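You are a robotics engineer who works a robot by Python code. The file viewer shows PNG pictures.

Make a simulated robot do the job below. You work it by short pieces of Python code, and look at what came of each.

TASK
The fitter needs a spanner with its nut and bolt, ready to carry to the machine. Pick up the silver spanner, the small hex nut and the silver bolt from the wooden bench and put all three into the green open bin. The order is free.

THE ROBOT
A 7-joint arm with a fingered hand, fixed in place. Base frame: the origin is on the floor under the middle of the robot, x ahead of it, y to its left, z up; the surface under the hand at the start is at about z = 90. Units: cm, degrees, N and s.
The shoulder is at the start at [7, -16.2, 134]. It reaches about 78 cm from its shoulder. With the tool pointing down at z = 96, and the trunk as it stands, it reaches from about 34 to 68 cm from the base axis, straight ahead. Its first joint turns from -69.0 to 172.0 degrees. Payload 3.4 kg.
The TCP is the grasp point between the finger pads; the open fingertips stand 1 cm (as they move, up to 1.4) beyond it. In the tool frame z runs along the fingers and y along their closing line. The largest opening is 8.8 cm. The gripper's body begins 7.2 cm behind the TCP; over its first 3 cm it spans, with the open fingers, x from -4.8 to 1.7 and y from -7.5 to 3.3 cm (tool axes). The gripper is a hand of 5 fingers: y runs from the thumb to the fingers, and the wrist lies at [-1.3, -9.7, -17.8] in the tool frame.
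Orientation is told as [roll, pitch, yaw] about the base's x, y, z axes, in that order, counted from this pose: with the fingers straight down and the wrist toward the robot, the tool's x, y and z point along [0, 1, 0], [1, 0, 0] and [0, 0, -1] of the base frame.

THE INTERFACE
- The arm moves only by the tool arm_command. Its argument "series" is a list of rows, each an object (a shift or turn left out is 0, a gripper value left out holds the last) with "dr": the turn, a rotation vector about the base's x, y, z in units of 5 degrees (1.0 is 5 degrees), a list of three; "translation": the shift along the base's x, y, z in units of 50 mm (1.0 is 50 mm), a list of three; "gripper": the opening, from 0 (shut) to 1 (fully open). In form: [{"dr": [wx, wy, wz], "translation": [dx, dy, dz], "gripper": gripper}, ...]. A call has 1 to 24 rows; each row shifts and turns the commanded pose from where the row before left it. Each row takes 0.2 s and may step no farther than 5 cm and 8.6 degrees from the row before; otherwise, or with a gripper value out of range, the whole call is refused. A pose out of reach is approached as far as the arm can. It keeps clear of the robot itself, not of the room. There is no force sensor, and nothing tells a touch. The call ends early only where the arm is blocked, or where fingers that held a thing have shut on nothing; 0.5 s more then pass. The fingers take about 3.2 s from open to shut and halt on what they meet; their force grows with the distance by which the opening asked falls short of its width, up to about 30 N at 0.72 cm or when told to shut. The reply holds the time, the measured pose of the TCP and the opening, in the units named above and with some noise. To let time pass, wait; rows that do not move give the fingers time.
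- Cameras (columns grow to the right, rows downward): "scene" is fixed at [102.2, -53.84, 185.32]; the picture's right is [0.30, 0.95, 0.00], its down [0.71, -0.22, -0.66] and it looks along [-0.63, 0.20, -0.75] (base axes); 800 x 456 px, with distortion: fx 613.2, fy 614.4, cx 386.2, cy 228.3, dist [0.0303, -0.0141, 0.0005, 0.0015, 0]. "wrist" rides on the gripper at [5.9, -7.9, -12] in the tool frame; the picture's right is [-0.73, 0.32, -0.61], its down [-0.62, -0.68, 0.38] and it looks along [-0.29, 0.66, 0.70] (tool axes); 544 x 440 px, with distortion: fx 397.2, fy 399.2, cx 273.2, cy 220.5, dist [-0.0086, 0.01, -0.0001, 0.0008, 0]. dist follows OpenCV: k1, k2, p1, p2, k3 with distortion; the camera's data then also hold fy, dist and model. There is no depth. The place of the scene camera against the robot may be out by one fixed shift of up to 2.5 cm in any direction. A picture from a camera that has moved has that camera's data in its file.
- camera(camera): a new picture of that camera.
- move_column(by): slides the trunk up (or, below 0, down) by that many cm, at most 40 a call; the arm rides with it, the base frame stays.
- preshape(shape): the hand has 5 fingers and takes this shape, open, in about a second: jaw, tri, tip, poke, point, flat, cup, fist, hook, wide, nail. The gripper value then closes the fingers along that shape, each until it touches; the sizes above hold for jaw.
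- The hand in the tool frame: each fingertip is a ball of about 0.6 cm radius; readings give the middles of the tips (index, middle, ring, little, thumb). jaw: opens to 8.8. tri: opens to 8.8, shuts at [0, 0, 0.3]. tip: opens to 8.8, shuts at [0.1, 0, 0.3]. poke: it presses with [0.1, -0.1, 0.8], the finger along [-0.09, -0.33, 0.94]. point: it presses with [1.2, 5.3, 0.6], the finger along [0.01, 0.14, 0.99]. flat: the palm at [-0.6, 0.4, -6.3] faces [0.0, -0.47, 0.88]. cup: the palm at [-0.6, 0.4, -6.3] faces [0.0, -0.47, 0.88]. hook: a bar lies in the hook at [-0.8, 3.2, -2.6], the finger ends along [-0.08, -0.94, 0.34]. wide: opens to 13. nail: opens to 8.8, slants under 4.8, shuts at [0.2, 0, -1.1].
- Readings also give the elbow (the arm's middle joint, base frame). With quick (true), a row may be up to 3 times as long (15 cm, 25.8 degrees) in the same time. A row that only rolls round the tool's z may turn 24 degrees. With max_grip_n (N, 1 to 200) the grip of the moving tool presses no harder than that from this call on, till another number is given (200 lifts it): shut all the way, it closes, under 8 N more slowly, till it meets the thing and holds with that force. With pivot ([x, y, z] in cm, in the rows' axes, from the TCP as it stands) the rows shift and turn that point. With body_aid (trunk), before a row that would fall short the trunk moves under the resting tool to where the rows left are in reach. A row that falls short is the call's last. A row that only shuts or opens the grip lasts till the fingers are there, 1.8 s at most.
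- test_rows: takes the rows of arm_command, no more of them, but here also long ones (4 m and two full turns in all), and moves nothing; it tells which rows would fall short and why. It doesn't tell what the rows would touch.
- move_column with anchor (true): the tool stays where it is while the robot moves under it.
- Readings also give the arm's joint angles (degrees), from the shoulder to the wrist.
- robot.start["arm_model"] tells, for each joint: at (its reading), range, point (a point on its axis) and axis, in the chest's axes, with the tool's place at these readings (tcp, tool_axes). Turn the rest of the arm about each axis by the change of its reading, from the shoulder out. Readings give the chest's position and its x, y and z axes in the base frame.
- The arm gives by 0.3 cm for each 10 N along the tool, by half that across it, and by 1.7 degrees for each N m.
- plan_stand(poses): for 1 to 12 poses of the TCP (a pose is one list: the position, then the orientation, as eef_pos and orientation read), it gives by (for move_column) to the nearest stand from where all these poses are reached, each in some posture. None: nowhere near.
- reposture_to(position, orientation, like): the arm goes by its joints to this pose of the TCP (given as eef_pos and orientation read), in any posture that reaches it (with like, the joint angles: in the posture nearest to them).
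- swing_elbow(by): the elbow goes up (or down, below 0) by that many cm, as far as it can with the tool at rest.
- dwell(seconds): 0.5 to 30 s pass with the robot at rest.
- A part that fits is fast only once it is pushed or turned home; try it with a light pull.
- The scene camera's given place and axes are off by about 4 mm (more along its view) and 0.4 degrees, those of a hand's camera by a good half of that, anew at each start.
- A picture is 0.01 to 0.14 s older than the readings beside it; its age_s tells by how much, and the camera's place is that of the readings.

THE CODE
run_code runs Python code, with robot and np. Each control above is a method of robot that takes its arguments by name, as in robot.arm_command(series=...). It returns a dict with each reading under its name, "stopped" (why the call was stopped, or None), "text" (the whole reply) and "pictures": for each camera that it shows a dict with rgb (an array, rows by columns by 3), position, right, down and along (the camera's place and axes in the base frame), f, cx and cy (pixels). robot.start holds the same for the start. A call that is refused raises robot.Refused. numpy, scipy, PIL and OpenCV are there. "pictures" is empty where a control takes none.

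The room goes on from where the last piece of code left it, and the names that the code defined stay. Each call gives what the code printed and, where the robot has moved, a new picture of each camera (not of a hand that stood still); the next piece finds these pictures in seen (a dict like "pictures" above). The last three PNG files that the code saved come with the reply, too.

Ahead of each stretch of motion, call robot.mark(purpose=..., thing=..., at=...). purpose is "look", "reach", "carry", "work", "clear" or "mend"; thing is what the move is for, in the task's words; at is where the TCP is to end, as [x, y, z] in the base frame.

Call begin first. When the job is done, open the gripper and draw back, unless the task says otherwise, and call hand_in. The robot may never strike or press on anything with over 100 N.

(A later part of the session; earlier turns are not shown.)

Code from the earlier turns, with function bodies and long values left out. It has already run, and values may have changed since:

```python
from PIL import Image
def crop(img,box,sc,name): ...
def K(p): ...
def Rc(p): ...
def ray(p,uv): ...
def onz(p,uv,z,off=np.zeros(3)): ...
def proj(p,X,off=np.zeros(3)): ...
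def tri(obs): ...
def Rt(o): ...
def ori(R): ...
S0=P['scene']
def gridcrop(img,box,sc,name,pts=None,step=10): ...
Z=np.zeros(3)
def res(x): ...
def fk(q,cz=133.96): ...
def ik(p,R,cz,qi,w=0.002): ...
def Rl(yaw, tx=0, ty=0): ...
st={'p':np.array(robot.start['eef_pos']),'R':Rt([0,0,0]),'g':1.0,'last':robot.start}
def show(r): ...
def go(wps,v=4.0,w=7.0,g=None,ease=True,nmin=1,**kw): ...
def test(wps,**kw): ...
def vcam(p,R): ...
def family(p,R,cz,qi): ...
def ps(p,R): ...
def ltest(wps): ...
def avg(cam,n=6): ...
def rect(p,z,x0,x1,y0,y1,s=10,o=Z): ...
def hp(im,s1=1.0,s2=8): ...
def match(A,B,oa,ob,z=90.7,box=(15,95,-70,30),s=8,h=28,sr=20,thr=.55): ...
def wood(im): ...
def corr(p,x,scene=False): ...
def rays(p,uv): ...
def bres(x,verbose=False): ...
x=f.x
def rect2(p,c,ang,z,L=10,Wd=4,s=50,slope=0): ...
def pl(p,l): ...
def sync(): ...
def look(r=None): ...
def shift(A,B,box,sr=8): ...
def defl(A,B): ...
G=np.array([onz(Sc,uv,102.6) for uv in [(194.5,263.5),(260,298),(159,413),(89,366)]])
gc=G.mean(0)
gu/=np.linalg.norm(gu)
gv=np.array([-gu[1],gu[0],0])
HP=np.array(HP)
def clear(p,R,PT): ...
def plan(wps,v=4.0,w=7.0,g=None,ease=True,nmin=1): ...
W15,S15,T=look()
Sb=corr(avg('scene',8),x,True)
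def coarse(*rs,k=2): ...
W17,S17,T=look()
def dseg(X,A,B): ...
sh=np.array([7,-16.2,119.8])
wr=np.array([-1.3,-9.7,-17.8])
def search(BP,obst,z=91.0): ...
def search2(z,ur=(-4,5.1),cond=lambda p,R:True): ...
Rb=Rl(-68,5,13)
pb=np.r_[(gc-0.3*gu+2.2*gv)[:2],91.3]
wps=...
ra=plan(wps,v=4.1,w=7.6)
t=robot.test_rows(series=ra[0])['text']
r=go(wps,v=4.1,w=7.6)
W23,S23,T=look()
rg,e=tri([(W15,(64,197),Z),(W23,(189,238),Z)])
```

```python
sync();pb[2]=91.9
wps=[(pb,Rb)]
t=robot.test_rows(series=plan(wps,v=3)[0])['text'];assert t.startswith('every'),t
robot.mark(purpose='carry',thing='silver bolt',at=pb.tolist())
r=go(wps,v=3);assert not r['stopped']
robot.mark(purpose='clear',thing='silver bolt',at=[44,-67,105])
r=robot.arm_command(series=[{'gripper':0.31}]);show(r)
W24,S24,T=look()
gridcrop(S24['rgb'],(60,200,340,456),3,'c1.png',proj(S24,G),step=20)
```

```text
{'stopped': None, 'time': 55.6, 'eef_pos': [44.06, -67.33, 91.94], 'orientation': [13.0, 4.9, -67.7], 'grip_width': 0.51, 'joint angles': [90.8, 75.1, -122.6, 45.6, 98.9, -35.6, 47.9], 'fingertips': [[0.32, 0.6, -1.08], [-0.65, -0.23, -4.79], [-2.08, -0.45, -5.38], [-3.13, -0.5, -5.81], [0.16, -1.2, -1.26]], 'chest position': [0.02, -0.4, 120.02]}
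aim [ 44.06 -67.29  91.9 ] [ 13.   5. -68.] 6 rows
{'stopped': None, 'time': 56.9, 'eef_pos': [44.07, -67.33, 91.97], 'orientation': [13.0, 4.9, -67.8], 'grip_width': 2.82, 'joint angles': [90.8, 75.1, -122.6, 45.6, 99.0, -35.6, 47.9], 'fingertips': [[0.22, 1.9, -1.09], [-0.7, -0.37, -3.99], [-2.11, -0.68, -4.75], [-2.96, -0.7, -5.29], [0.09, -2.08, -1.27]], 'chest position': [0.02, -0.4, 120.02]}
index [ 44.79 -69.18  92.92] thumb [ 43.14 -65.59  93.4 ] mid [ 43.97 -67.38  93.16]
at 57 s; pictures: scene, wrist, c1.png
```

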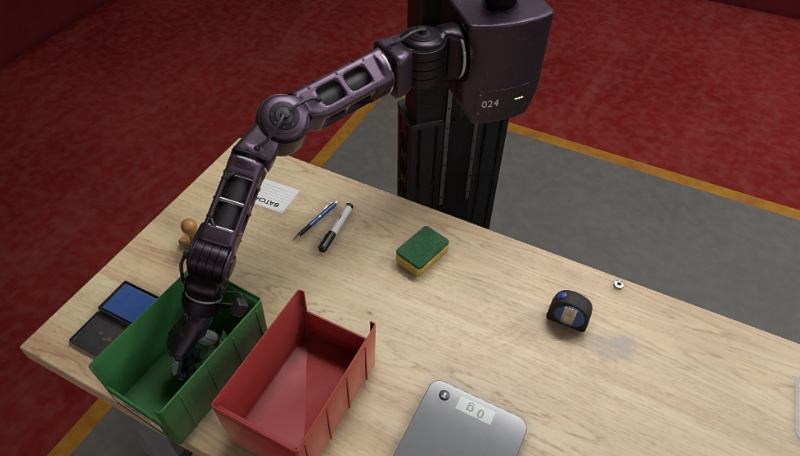

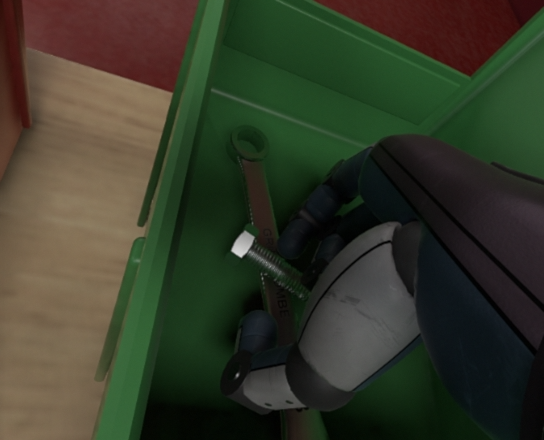

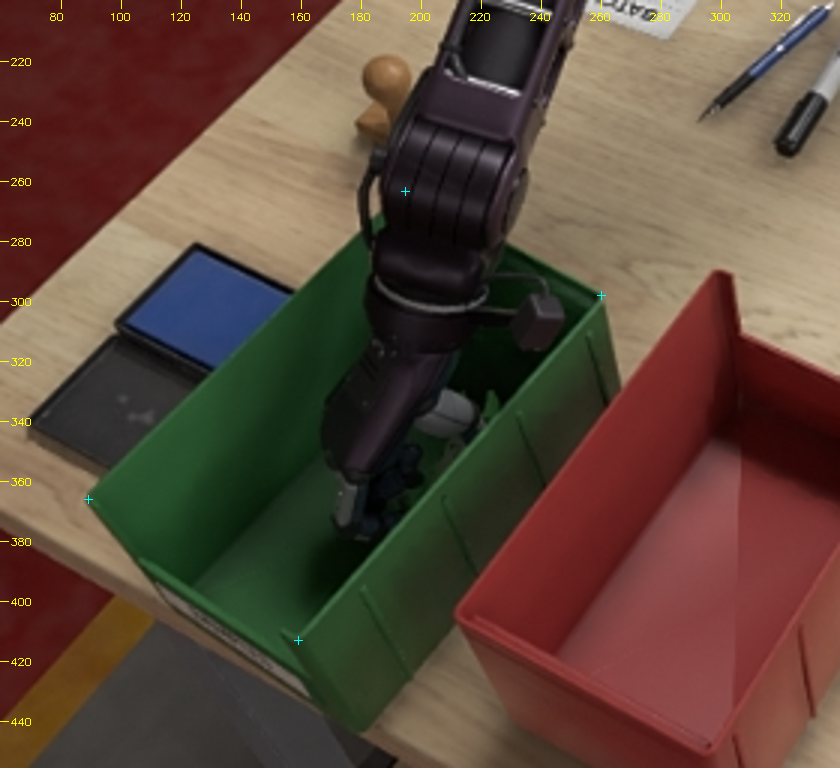

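```python
sync()
npos=np.array([48.86,9.96,0]);Rg=Rl(26);tg=npos-Rg@np.array([0.15,-0.15,0])
out=[((44.06,-67.3,104.5),Rb)]
over=[((46,-60,107),Rl(-58,0,8)),((51,-36,106.5),Rl(-20,-3,0)),((51,-4,102),Rl(16)),(tg+[0,-0.5,96.5],Rg),(tg+[0,0,91.5],Rg)]
p0,R0_=st['p'].copy(),st['R'].copy()
ra=plan(out,v=3.5);st['p'],st['R']=ra[1],ra[2];rb=plan(over,v=4.1,w=7);st['p'],st['R']=p0,R0_
print(len(ra[0]),len(rb[0]));assert len(rb[0])<=24
ltest(coarse(ra,rb)+[(tg+[0,0,89.3],None)])
robot.mark(purpose='clear',thing='silver bolt',at=[44.06,-67.3,104.5])
r=go(out,v=3.5);assert not r['stopped']
W25,S25,T=look();print('nut shift',shift(Sb,S25,(608,274,630,294)))
assert shift(Sb,S25,(608,274,630,294))[2]>.9
t=robot.test_rows(series=plan(over,v=4.1,w=7)[0])['text'];assert t.startswith('every'),t
robot.mark(purpose='reach',thing='small hex nut',at=[tg[0],tg[1],89.6])
r=go(over,v=4.1,w=7)
W26,S26,T=look()
Image.fromarray(W25['rgb']).save('c1.png')
Image.fromarray(rect2(W26,npos,26,90.85,L=5,Wd=3.5,s=100)).save('c2.png')
```

```text
4 24
every row is in reach
{'stopped': None, 'time': 58.4, 'eef_pos': [43.93, -67.21, 104.48], 'orientation': [13.0, 4.9, -67.8], 'grip_width': 2.82, 'joint angles': [112.5, 80.6, -113.7, 52.6, 80.4, -59.2, 47.5], 'fingertips': [[0.2, 1.99, -1.14], [-0.7, -0.37, -3.99], [-2.08, -0.57, -4.74], [-3.11, -0.71, -5.14], [0.09, -2.08, -1.27]], 'chest position': [0.01, -0.41, 120.02]}
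aim [ 44.06 -67.3  104.5 ] [ 13.   5. -68.] 4 rows
index [ 44.66 -69.16 105.46] thumb [ 43.   -65.47 105.91] mid [ 43.83 -67.31 105.69]
nut shift (-0.1, -0.1, 1.0)
{'stopped': None, 'time': 64.3, 'eef_pos': [49.25, 9.92, 91.24], 'orientation': [0.2, 0.2, 26.2], 'grip_width': 2.82, 'joint angles': [91.0, 10.8, -113.3, 99.6, 46.7, -55.9, 83.1], 'fingertips': [[0.2, 1.99, -1.14], [-0.7, -0.37, -3.99], [-2.08, -0.57, -4.74], [-3.11, -0.71, -5.14], [0.09, -2.08, -1.27]], 'chest position': [0.11, -0.14, 120.05]}
aim [49.06  9.89 91.5 ] [ 0.  0. 26.] 24 rows
index [50.95 10.98 92.37] thumb [47.35  9.08 92.52] mid [49.15 10.03 92.45]
at 64 s; pictures: scene, wrist, c1.png, c2.png
```

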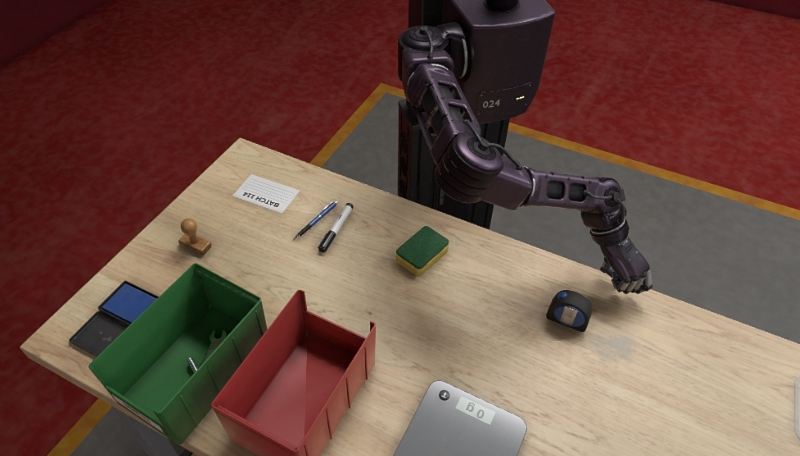

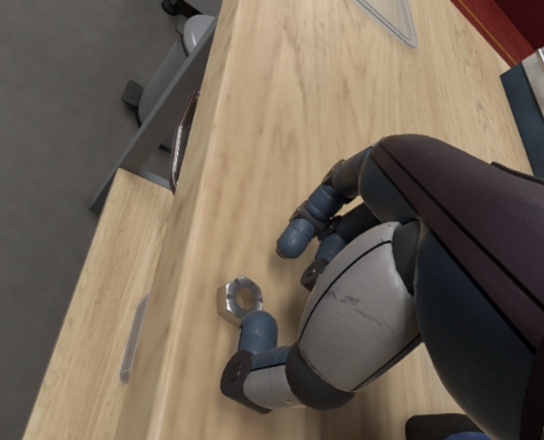

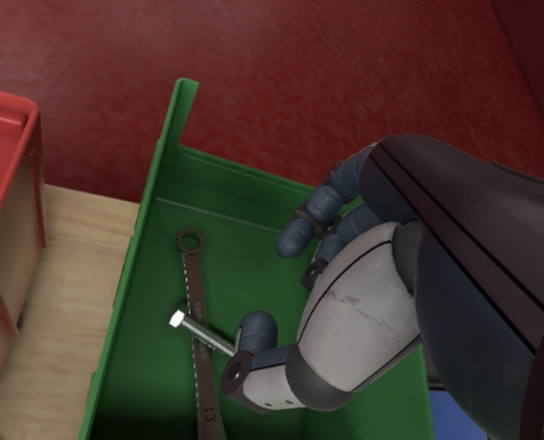

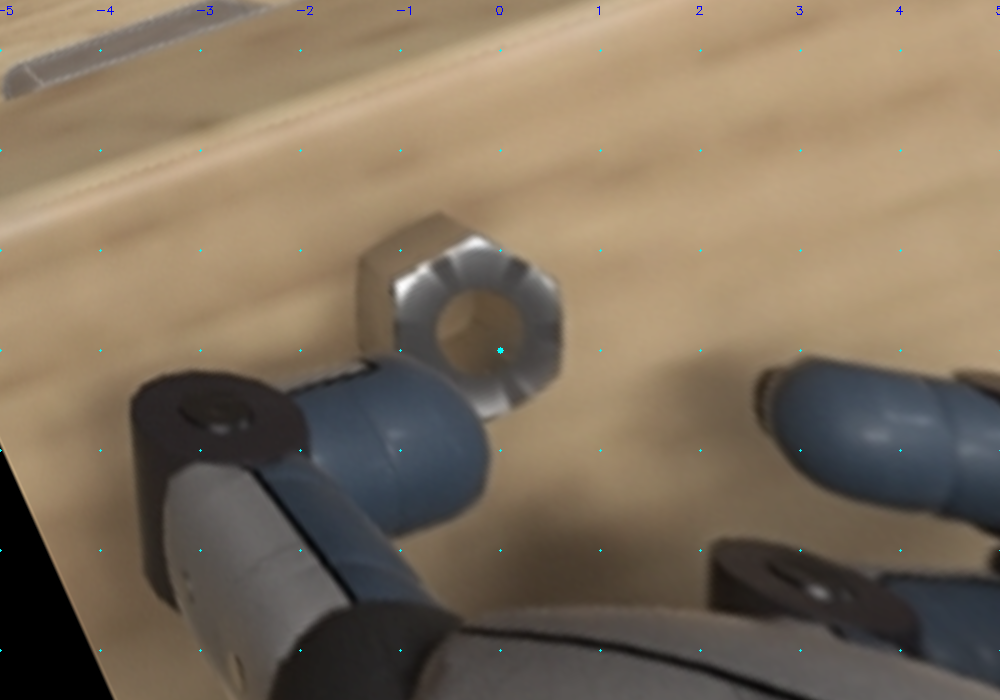

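```python
Wt=corr(vcam(np.zeros(3),np.eye(3)),x)
for n,uv,z in [('idx1.5',(284.5,256.5),-1.08),('th1.5',(267,305.5),-1.2),('idx1.0',(279.5,263.5),-1.1),('th1.0',(265.5,309),-1.2),('idx2.6',(290.5,245),-1.08),('th2.6',(259,326),-1.2)]: print(n,onz(Wt,uv,z))
a26=np.array([np.cos(np.radians(26)),np.sin(np.radians(26)),0]);b26=np.array([a26[1],-a26[0],0])
nw=npos-0.2*a26-0.2*b26+[0,0,90.85];uv=proj(W26,nw)[0]
print(uv,nw,onz(Wt,uv,91.24-90.85),W26['position'],corr(vcam(r['eef_pos'],Rt(r['orientation'])),x)['position'])
print(tri([(W26,uv,Z),(W17,proj(W17,npos+[0,0,90.85])[0],Z),(Sb,(618.5,283.6),Z)]))
```

```text
idx1.5 [ 0.2   1.08 -1.08]
th1.5 [ 0.17 -1.24 -1.2 ]
idx1.0 [ 0.29  0.64 -1.1 ]
th1.0 [ 0.17 -1.39 -1.2 ]
idx2.6 [ 0.15  1.75 -1.08]
th2.6 [ 0.16 -2.07 -1.2 ]
[244.55 297.4 ] [48.59 10.05 90.85] [ 0.38 -0.55  0.39] [ 39.21  11.6  103.51] [ 39.32  11.49 103.42]
(array([48.78, 10.07, 90.7 ]), [0.07, 0.07, 0.05])
at 64 s; pictures: none, as the robot has not moved
```

```python
sync();p=st['p']+Rg@np.array([0.16,-0.3,0])
r=go([(np.r_[p[:2],90.75],None),(np.r_[p[:2],89.75],None)],v=0.6,ease=False)
W27,S27,T=look();defl(W26,W27)
Wt['rgb']=W27['rgb']
Image.fromarray(rect2(Wt,(0,0),90,r['eef_pos'][2]-90.85,L=4,Wd=3,s=120)).save('c2.png')
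```

```text
{'stopped': None, 'time': 65.3, 'eef_pos': [48.83, 9.83, 89.77], 'orientation': [0.2, 0.2, 26.2], 'grip_width': 2.82, 'joint angles': [91.0, 10.3, -115.1, 99.9, 45.5, -55.1, 85.2], 'fingertips': [[0.2, 1.99, -1.14], [-0.7, -0.37, -3.99], [-2.08, -0.57, -4.74], [-3.11, -0.71, -5.14], [0.09, -2.08, -1.27]], 'chest position': [0.12, -0.11, 119.44]}
aim [48.91  9.93 89.75] [ 0.  0. 26.] 3 rows
index [50.53 10.89 90.9 ] thumb [46.93  8.99 91.05] mid [48.73  9.94 90.98]
index (-0.1, 0.3, 0.96) thumb (0.2, 0.1, 0.98)
at 65 s; pictures: scene, wrist, c2.png
```

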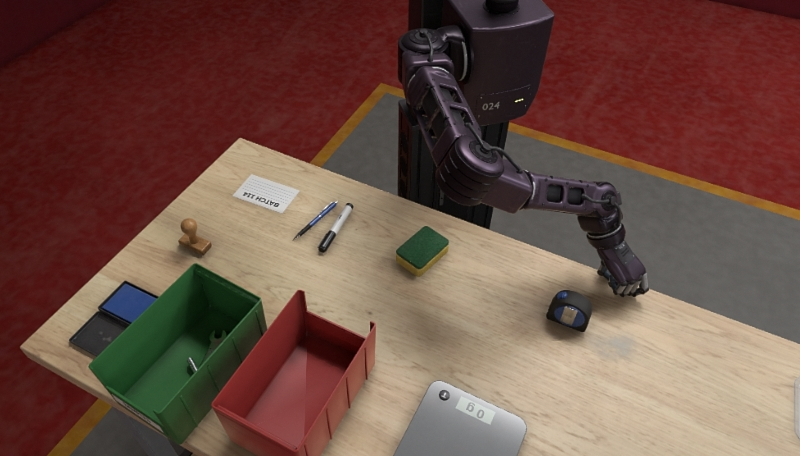

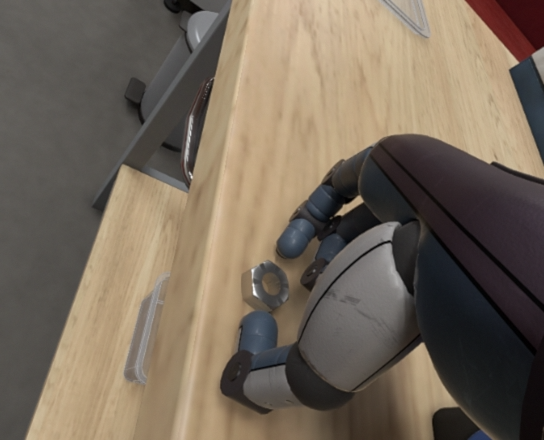

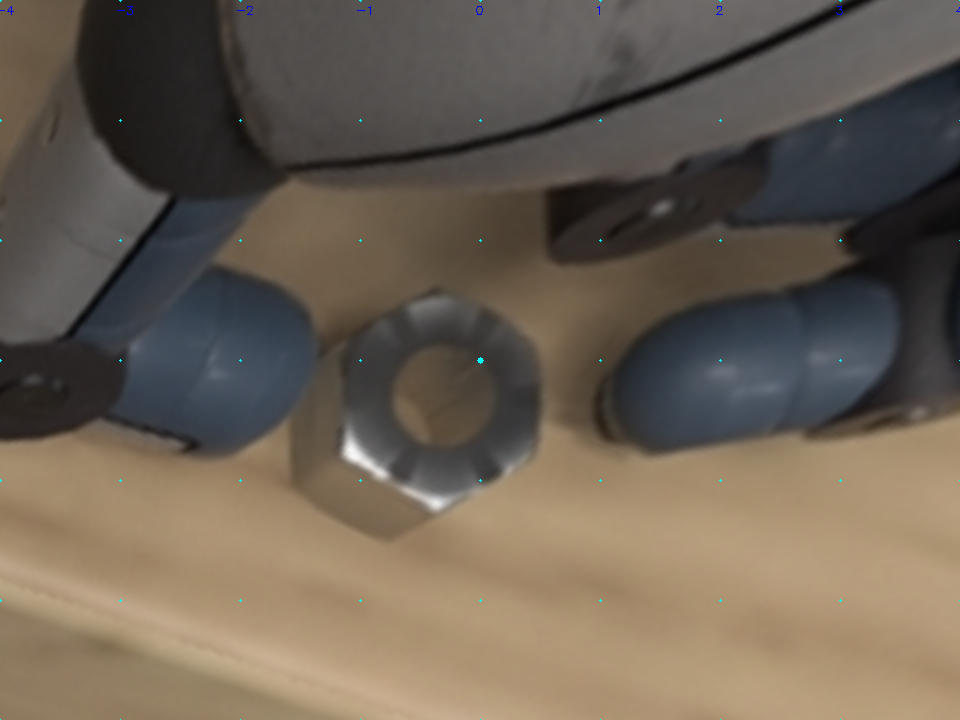

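```python
d=Rg@np.array([0.06,-0.05,0])+[0,0,-0.27]
r=robot.arm_command(series=[{'translation':(d/5).tolist()},{},{'gripper':0}],max_grip_n=5);show(r)
W28,S28,T=look()
Wt['rgb']=W28['rgb']
Image.fromarray(rect2(Wt,(0,0),90,r['eef_pos'][2]-90.85,L=4,Wd=3,s=120)).save('c2.png')
```

```text
{'stopped': None, 'time': 67.4, 'eef_pos': [48.72, 9.84, 89.7], 'orientation': [0.2, 0.2, 26.2], 'grip_width': 1.17, 'joint angles': [90.7, 10.2, -115.1, 99.8, 45.1, -55.1, 85.4], 'fingertips': [[0.33, 1.02, -0.99], [-0.67, -0.38, -4.37], [-2.18, -0.55, -4.98], [-3.01, -0.73, -5.55], [0.15, -1.4, -1.24]], 'chest position': [0.12, -0.11, 119.44]}
index [49.49 10.58 90.69] thumb [47.4   9.35 90.95] mid [48.45  9.97 90.82]
at 67 s; pictures: scene, wrist, c2.png
```

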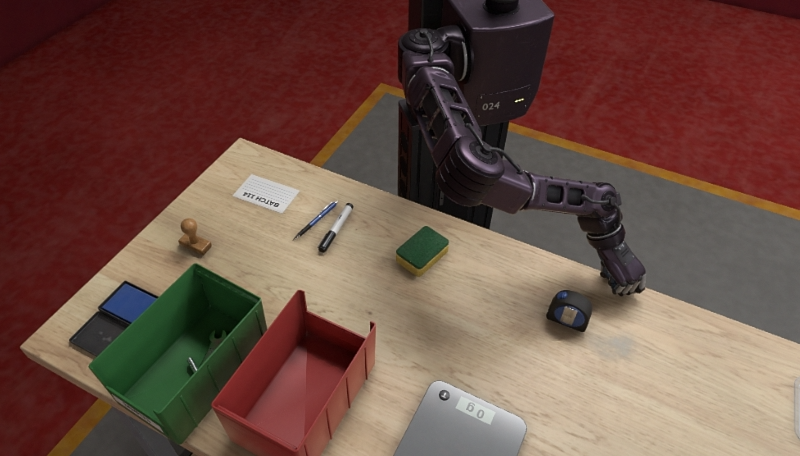

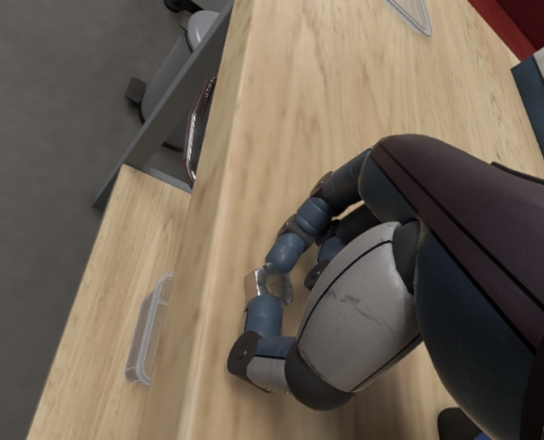

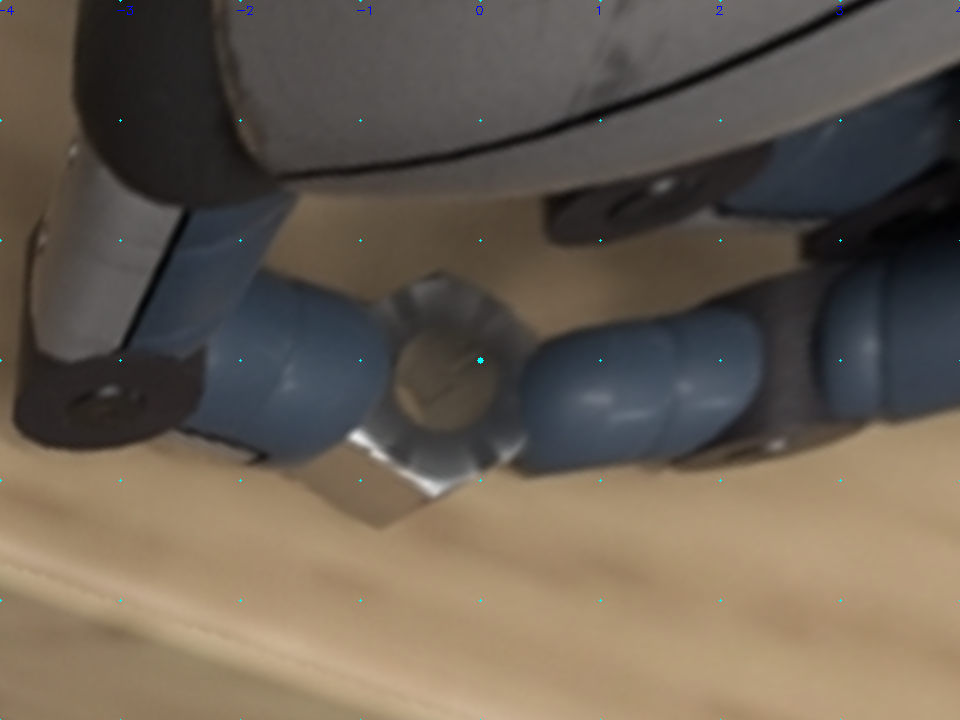

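```python
robot.mark(purpose='carry',thing='small hex nut',at=[42.3,-64.7,91.5])
sync()
r=go([(st['p']+[0,0,0.7],None),(st['p']+[1.5,-2.8,2.4],None)],v=0.8,ease=False)
W29,S29,T=look()
Wt['rgb']=W29['rgb']
Image.fromarray(rect2(Wt,(0,0),90,-1.15,L=4,Wd=3,s=120)).save('c2.png')
bh,e=tri([(W24,(242,244),Z),(W25,(177,319),Z)]);print('bolt head',bh,e,(bh-gc)@np.array([gu,gv]).T,(onz(W25,(235,353),91.7)-gc)@np.array([gu,gv]).T)
print(tri([(W24,(249,142),Z),(W25,(190,241),Z),(W15,(64,197),Z)]))
```

```text
{'stopped': None, 'time': 69.2, 'eef_pos': [50.26, 7.09, 92.08], 'orientation': [0.2, 0.2, 26.2], 'grip_width': 1.12, 'joint angles': [93.9, 15.3, -114.2, 101.5, 49.0, -53.3, 80.4], 'fingertips': [[0.16, 1.11, -1.03], [-0.68, -0.29, -4.75], [-2.13, -0.5, -5.28], [-3.08, -0.63, -5.73], [0.15, -1.4, -1.24]], 'chest position': [0.12, -0.14, 119.44]}
aim [50.22  7.04 92.1 ] [ 0.  0. 26.] 7 rows
index [51.19  7.72 93.11] thumb [48.94  6.6  93.33] mid [50.07  7.16 93.22]
bolt head [ 46.04 -67.97  91.79] [0.04, 0.04] [1.53 3.23] [-0.07 -1.11]
(array([ 50.33, -72.87,  90.69]), [0.02, 0.13, 0.15])
at 69 s; pictures: scene, wrist, c2.png
```

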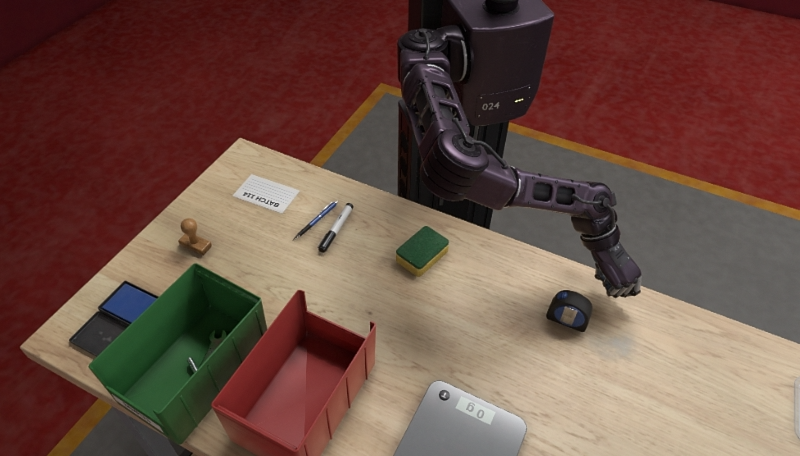

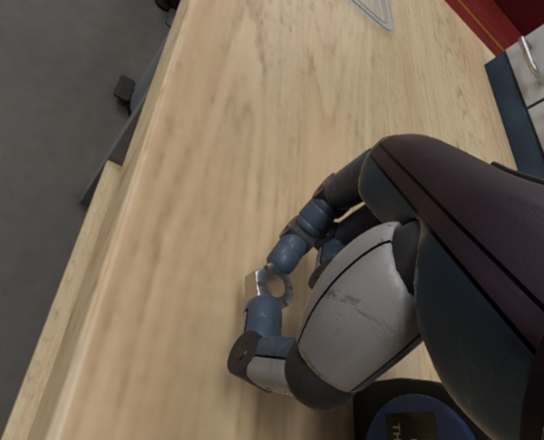

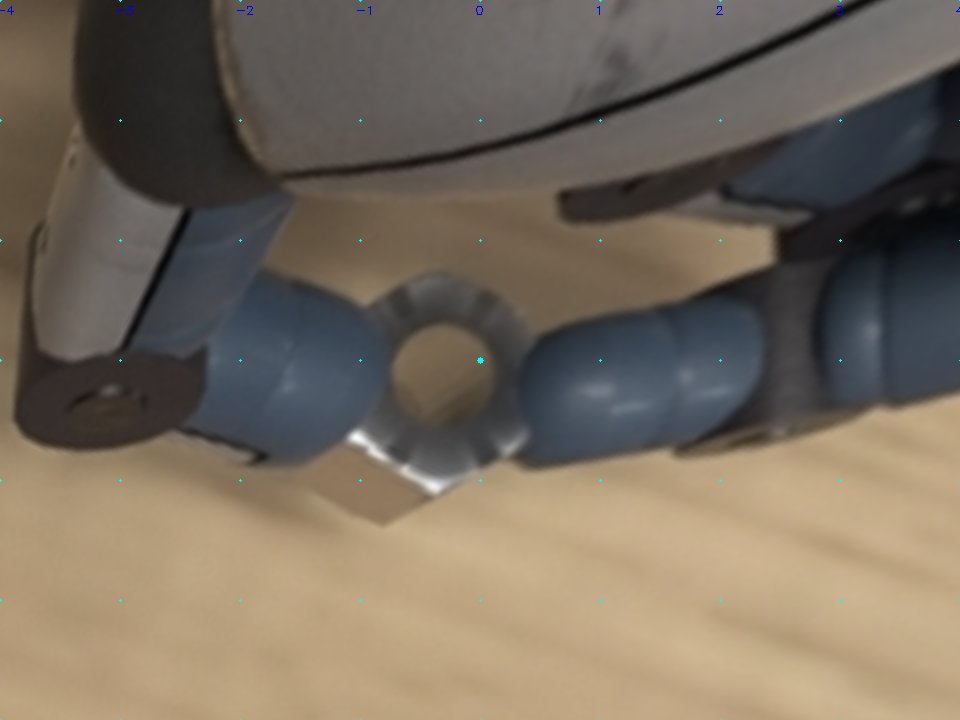

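```python
Rb=Rl(-58,11,12);pb=np.r_[(gc-3.3*gu+2.5*gv)[:2],91.3];print(pb,clear(pb,Rb,HP),np.linalg.norm(pb+Rb@wr-sh));assert clear(pb,Rb,HP)[0]>1
sync()
wps=[((51,5,99.5),Rl(24)),((52,-12,104),Rl(8)),((50,-36,107),Rl(-20,0,3)),((44.5,-57,107),Rl(-50,6,10)),((pb[0],pb[1],104),Rb)]
ra=plan(wps,v=4.0,w=7);print(len(ra[0]));assert len(ra[0])<=24
ltest(coarse(ra)+[(pb,Rb)])
t=robot.test_rows(series=ra[0])['text'];assert t.startswith('every'),t
robot.mark(purpose='carry',thing='small hex nut',at=pb.tolist())
r=go(wps,v=4.0,w=7)
W30,S30,T=look()
gridcrop(S30['rgb'],(60,200,340,456),3,'c1.png',proj(S30,G),step=20)
```

```text
[ 42.28 -64.85  91.3 ] (np.float64(0.9638627708817396), np.float64(92.86049779612257)) 54.598438285272756
Traceback (most recent call last):
  File "code53", line 2, in <module>
    Rb=Rl(-58,11,12);pb=np.r_[(gc-3.3*gu+2.5*gv)[:2],91.3];print(pb,clear(pb,Rb,HP),np.linalg.norm(pb+Rb@wr-sh));assert clear(pb,Rb,HP)[0]>1
                                                                                                                        ^^^^^^^^^^^^^^^^^^^^
AssertionError
at 69 s; pictures: none, as the robot has not moved
```

```python
Rb=Rl(-60,10,13)
c_,u_,v_=max((clear(np.r_[(gc+u*gu+v*gv)[:2],91.4],Rb,HP)[0],u,v) for u in(-2.6,-2.8,-3.0) for v in(2.2,2.4,2.6,2.8,3))
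pb=np.r_[(gc+u_*gu+v_*gv)[:2],91.4];print(pb,c_,u_,v_,np.linalg.norm(pb+Rb@wr-sh));assert c_>1
sync()
wps=[((51,5,99.5),Rl(24)),((52,-12,104),Rl(8)),((50,-36,107),Rl(-20,0,3)),((44.8,-57,107),Rl(-51,6,10)),((pb[0],pb[1],104),Rb)]
ra=plan(wps,v=4.0,w=7);print(len(ra[0]));assert len(ra[0])<=24
ltest(coarse(ra)+[(pb,Rb)])
t=robot.test_rows(series=ra[0])['text'];assert t.startswith('every'),t
robot.mark(purpose='carry',thing='small hex nut',at=pb.tolist())
r=go(wps,v=4.0,w=7)
W30,S30,T=look()
gridcrop(S30['rgb'],(60,200,340,456),3,'c1.png',proj(S30,G),step=20)
```

```text
[ 42.53 -65.57  91.4 ] 1.331706832300938 -2.6 2.2 54.83721652176897
23
every row is in reach
{'stopped': None, 'time': 75.0, 'eef_pos': [42.46, -65.39, 103.93], 'orientation': [13.1, 10.1, -60.2], 'grip_width': 1.12, 'joint angles': [118.6, 82.1, -118.5, 52.8, 88.3, -63.1, 36.3], 'fingertips': [[0.16, 1.11, -1.03], [-0.69, -0.29, -4.83], [-2.05, -0.43, -5.42], [-3.09, -0.56, -5.83], [0.11, -1.39, -1.16]], 'chest position': [-0.01, -0.31, 119.51]}
aim [ 42.53 -65.57 104.  ] [ 13.  10. -60.] 23 rows
index [ 43.03 -66.54 104.76] thumb [ 41.75 -64.46 105.31] mid [ 42.39 -65.5  105.03]
at 75 s; pictures: scene, wrist, c1.png
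```

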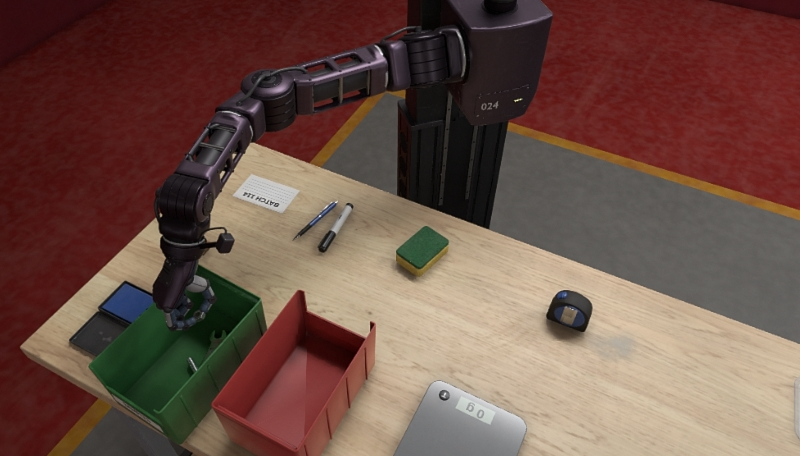

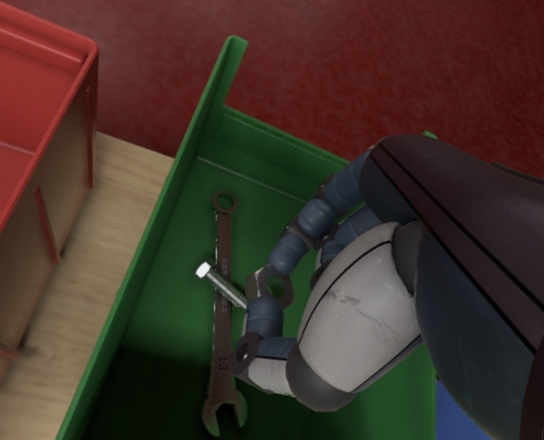

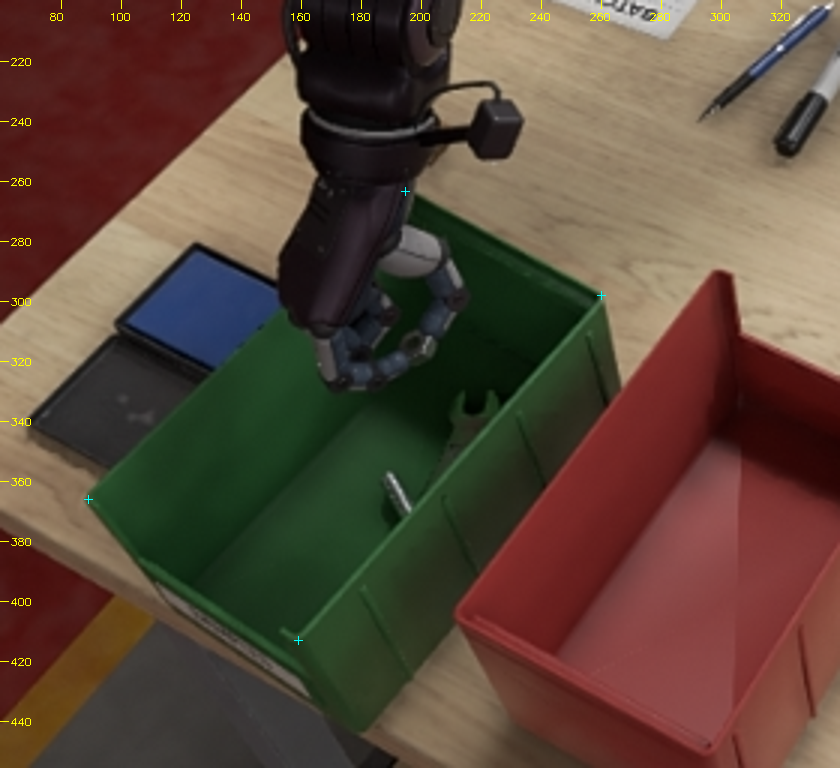

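```python
sync();pb[2]=91.8
wps=[(pb,Rb)]
t=robot.test_rows(series=plan(wps,v=3)[0])['text'];assert t.startswith('every'),t
robot.mark(purpose='carry',thing='small hex nut',at=pb.tolist())
r=go(wps,v=3);assert not r['stopped']
robot.mark(purpose='clear',thing='small hex nut',at=[41,-62,114])
r=robot.arm_command(series=[{'gripper':0.31}]);show(r)
W31,S31,T=look()
gridcrop(S31['rgb'],(60,200,340,456),3,'c1.png',proj(S31,G),step=20)
gridcrop(np.clip((W31['rgb']/255.)**.6*255,0,255).astype('u1'),(130,120,400,440),3,'c2.png',step=40)
```

```text
{'stopped': None, 'time': 77.1, 'eef_pos': [42.8, -65.72, 91.71], 'orientation': [12.9, 10.0, -60.1], 'grip_width': 1.12, 'joint angles': [91.5, 77.4, -120.4, 45.9, 108.7, -40.6, 31.5], 'fingertips': [[0.16, 1.11, -1.03], [-0.69, -0.29, -4.83], [-2.05, -0.43, -5.42], [-3.09, -0.56, -5.83], [0.11, -1.39, -1.16]], 'chest position': [0.0, -0.31, 119.51]}
aim [ 42.53 -65.57  91.8 ] [ 13.  10. -60.] 5 rows
{'stopped': None, 'time': 78.5, 'eef_pos': [42.8, -65.72, 91.74], 'orientation': [12.9, 10.0, -60.1], 'grip_width': 2.85, 'joint angles': [91.6, 77.4, -120.4, 45.9, 108.7, -40.6, 31.6], 'fingertips': [[0.13, 1.95, -1.08], [-0.74, -0.4, -3.98], [-2.07, -0.52, -4.74], [-3.09, -0.71, -5.29], [0.22, -2.07, -1.1]], 'chest position': [0.0, -0.3, 119.51]}
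index [ 43.75 -67.6   92.47] thumb [ 41.85 -64.14  93.2 ] mid [ 42.8  -65.87  92.84]
at 78 s; pictures: scene, wrist, c1.png, c2.png
```

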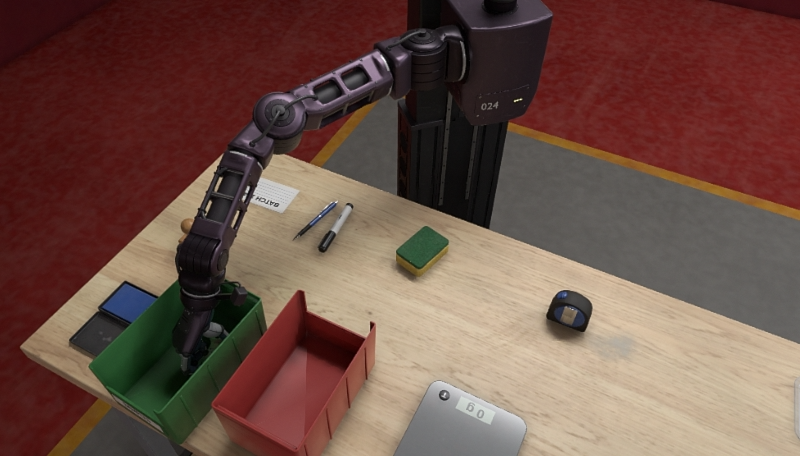

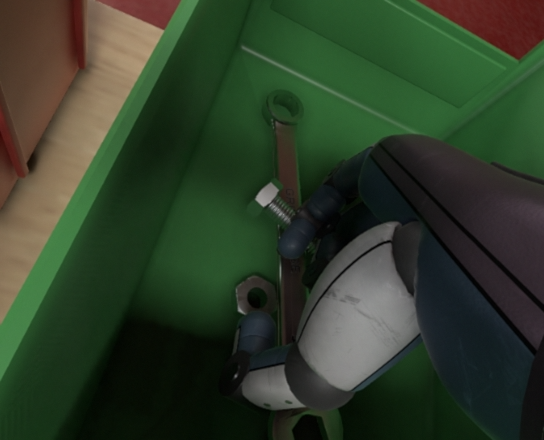

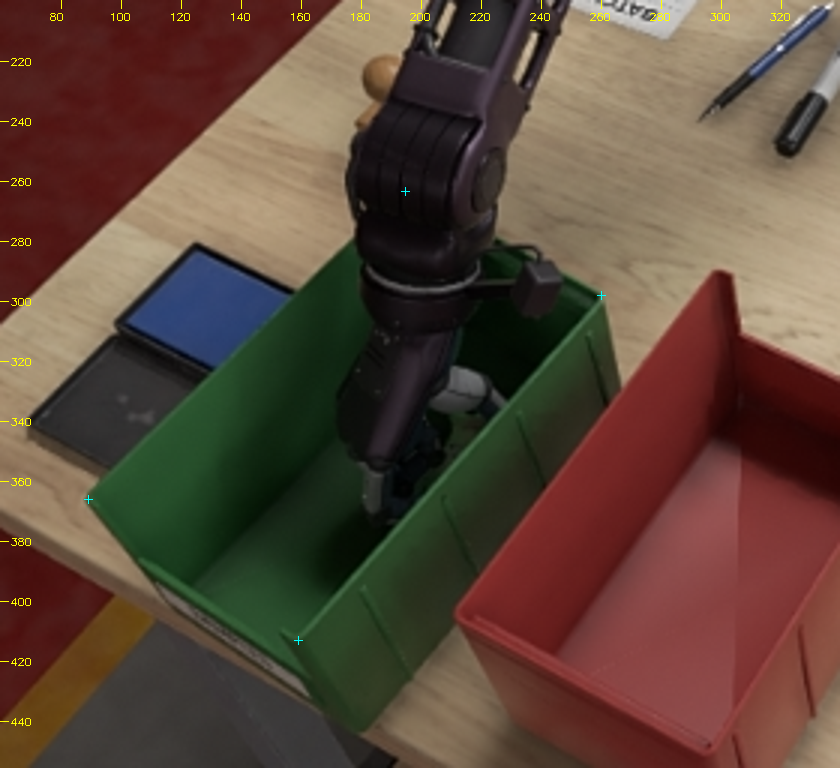

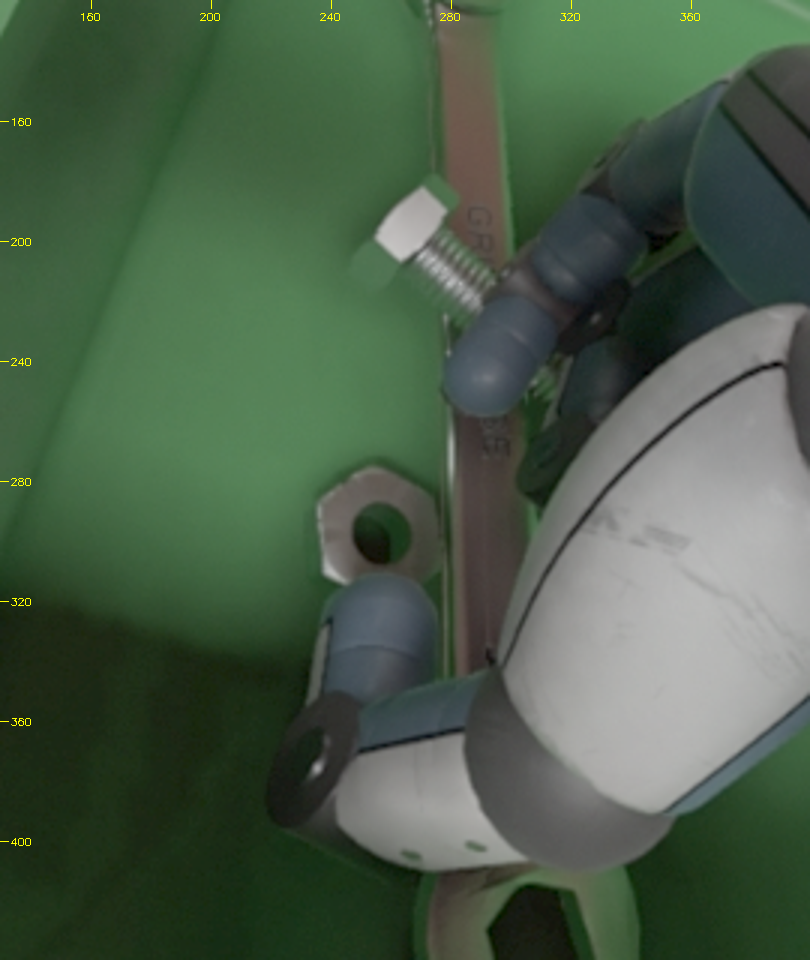

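```python
sync()
wps=[((42.7,-65.7,105),Rb),((40.5,-64,114),Rl(-56,2,10))]
rows,p,R,(pp,rr)=plan(wps,v=3.2)
for i,q in enumerate(rows):
    q['gripper']=1.0 if pp[i+1][2]>101 else 0.31
t=robot.test_rows(series=rows)['text'];assert t.startswith('every'),t
robot.mark(purpose='clear',thing='small hex nut',at=p.tolist())
r=robot.arm_command(series=rows+[{'gripper':1.0}]);show(r)
W32,S32,T=look()
for n,bx in dict(green=(90,340,125,400),red=(280,285,380,400),tape=(543,305,592,336),sponge=(392,222,452,280),stamp=(175,215,215,258),pens=(290,198,358,254),ink=(68,310,120,355),scale=(420,378,530,440)).items(): print(n,shift(S0,S32,bx))
Image.fromarray(np.clip((W32['rgb']/255.)**.65*255,0,255).astype('u1')).resize((1088,880),Image.BICUBIC).save('c2.png')
```

```text
{'stopped': None, 'time': 81.4, 'eef_pos': [40.4, -63.99, 114.08], 'orientation': [10.1, 2.2, -55.9], 'grip_width': 8.21, 'joint angles': [125.8, 87.6, -99.8, 67.7, 68.9, -80.3, 35.7], 'fingertips': [[-0.03, 4.99, 0.22], [-0.74, -0.4, -3.98], [-2.07, -0.52, -4.74], [-3.11, -0.7, -5.24], [0.05, -5.08, 0.07]], 'chest position': [-0.03, -0.3, 119.51]}
index [ 43.2  -68.11 113.67] thumb [ 37.6  -59.75 114.21] mid [ 40.4  -63.93 113.94]
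green (-0.1, -0.1, 0.99)
red (0.1, -0.1, 1.0)
tape (0.8, -0.8, 0.97)
sponge (0.2, 0.1, 0.97)
stamp (8.4, -1.0, 0.46)
pens (0.1, -0.1, 0.96)
ink (-0.1, 0.1, 1.0)
scale (0.1, 0.1, 1.0)
at 84 s; pictures: scene, wrist, c2.png
```

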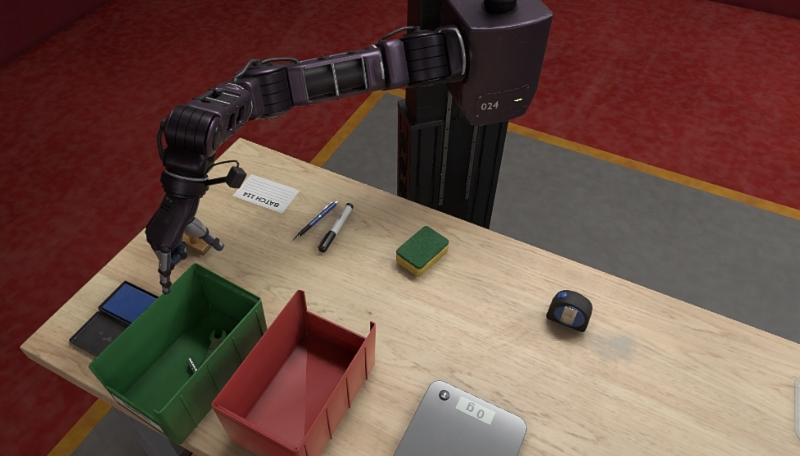

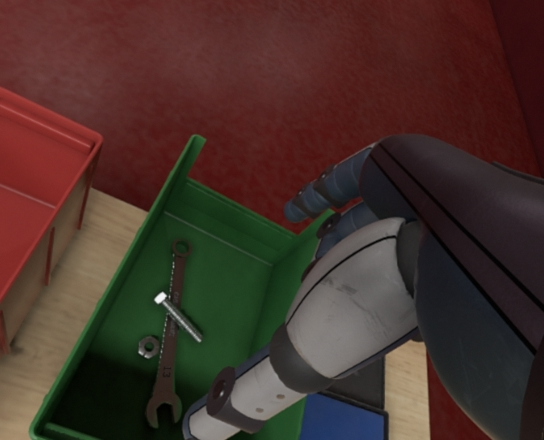

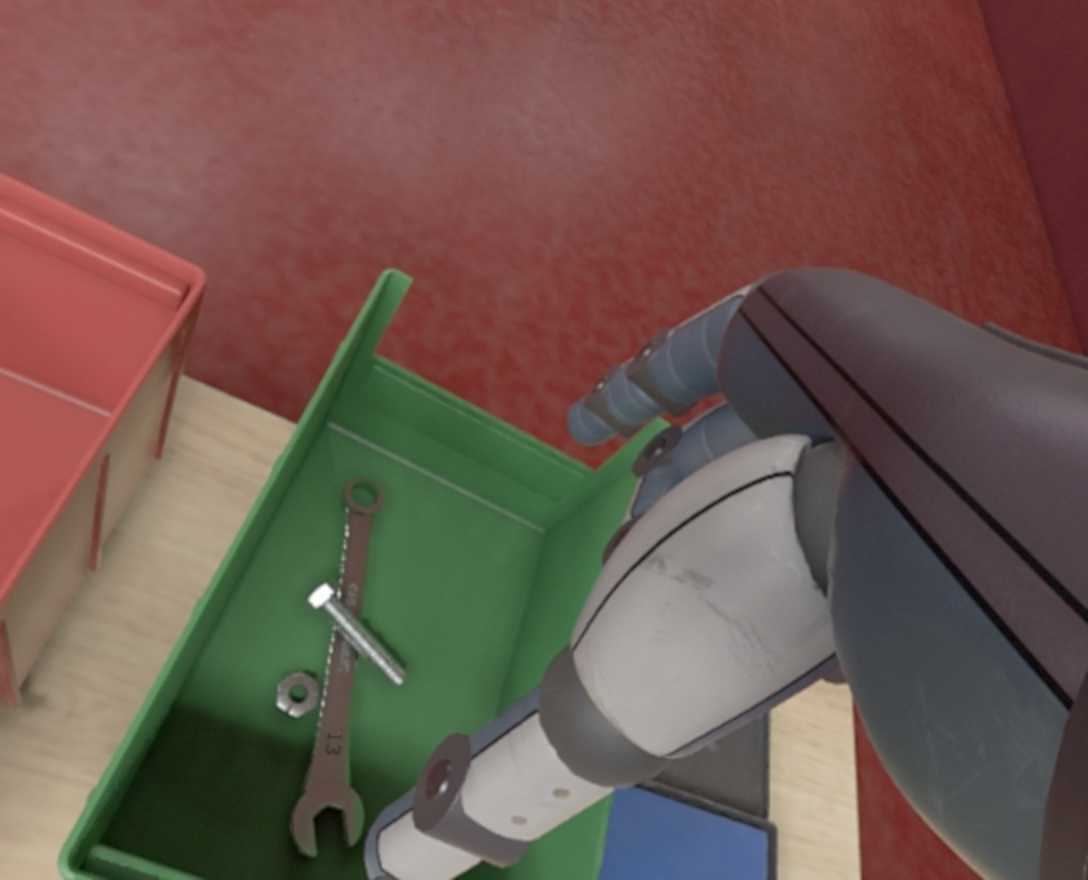

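Request:
hand_in()

```text
Handed in.
```

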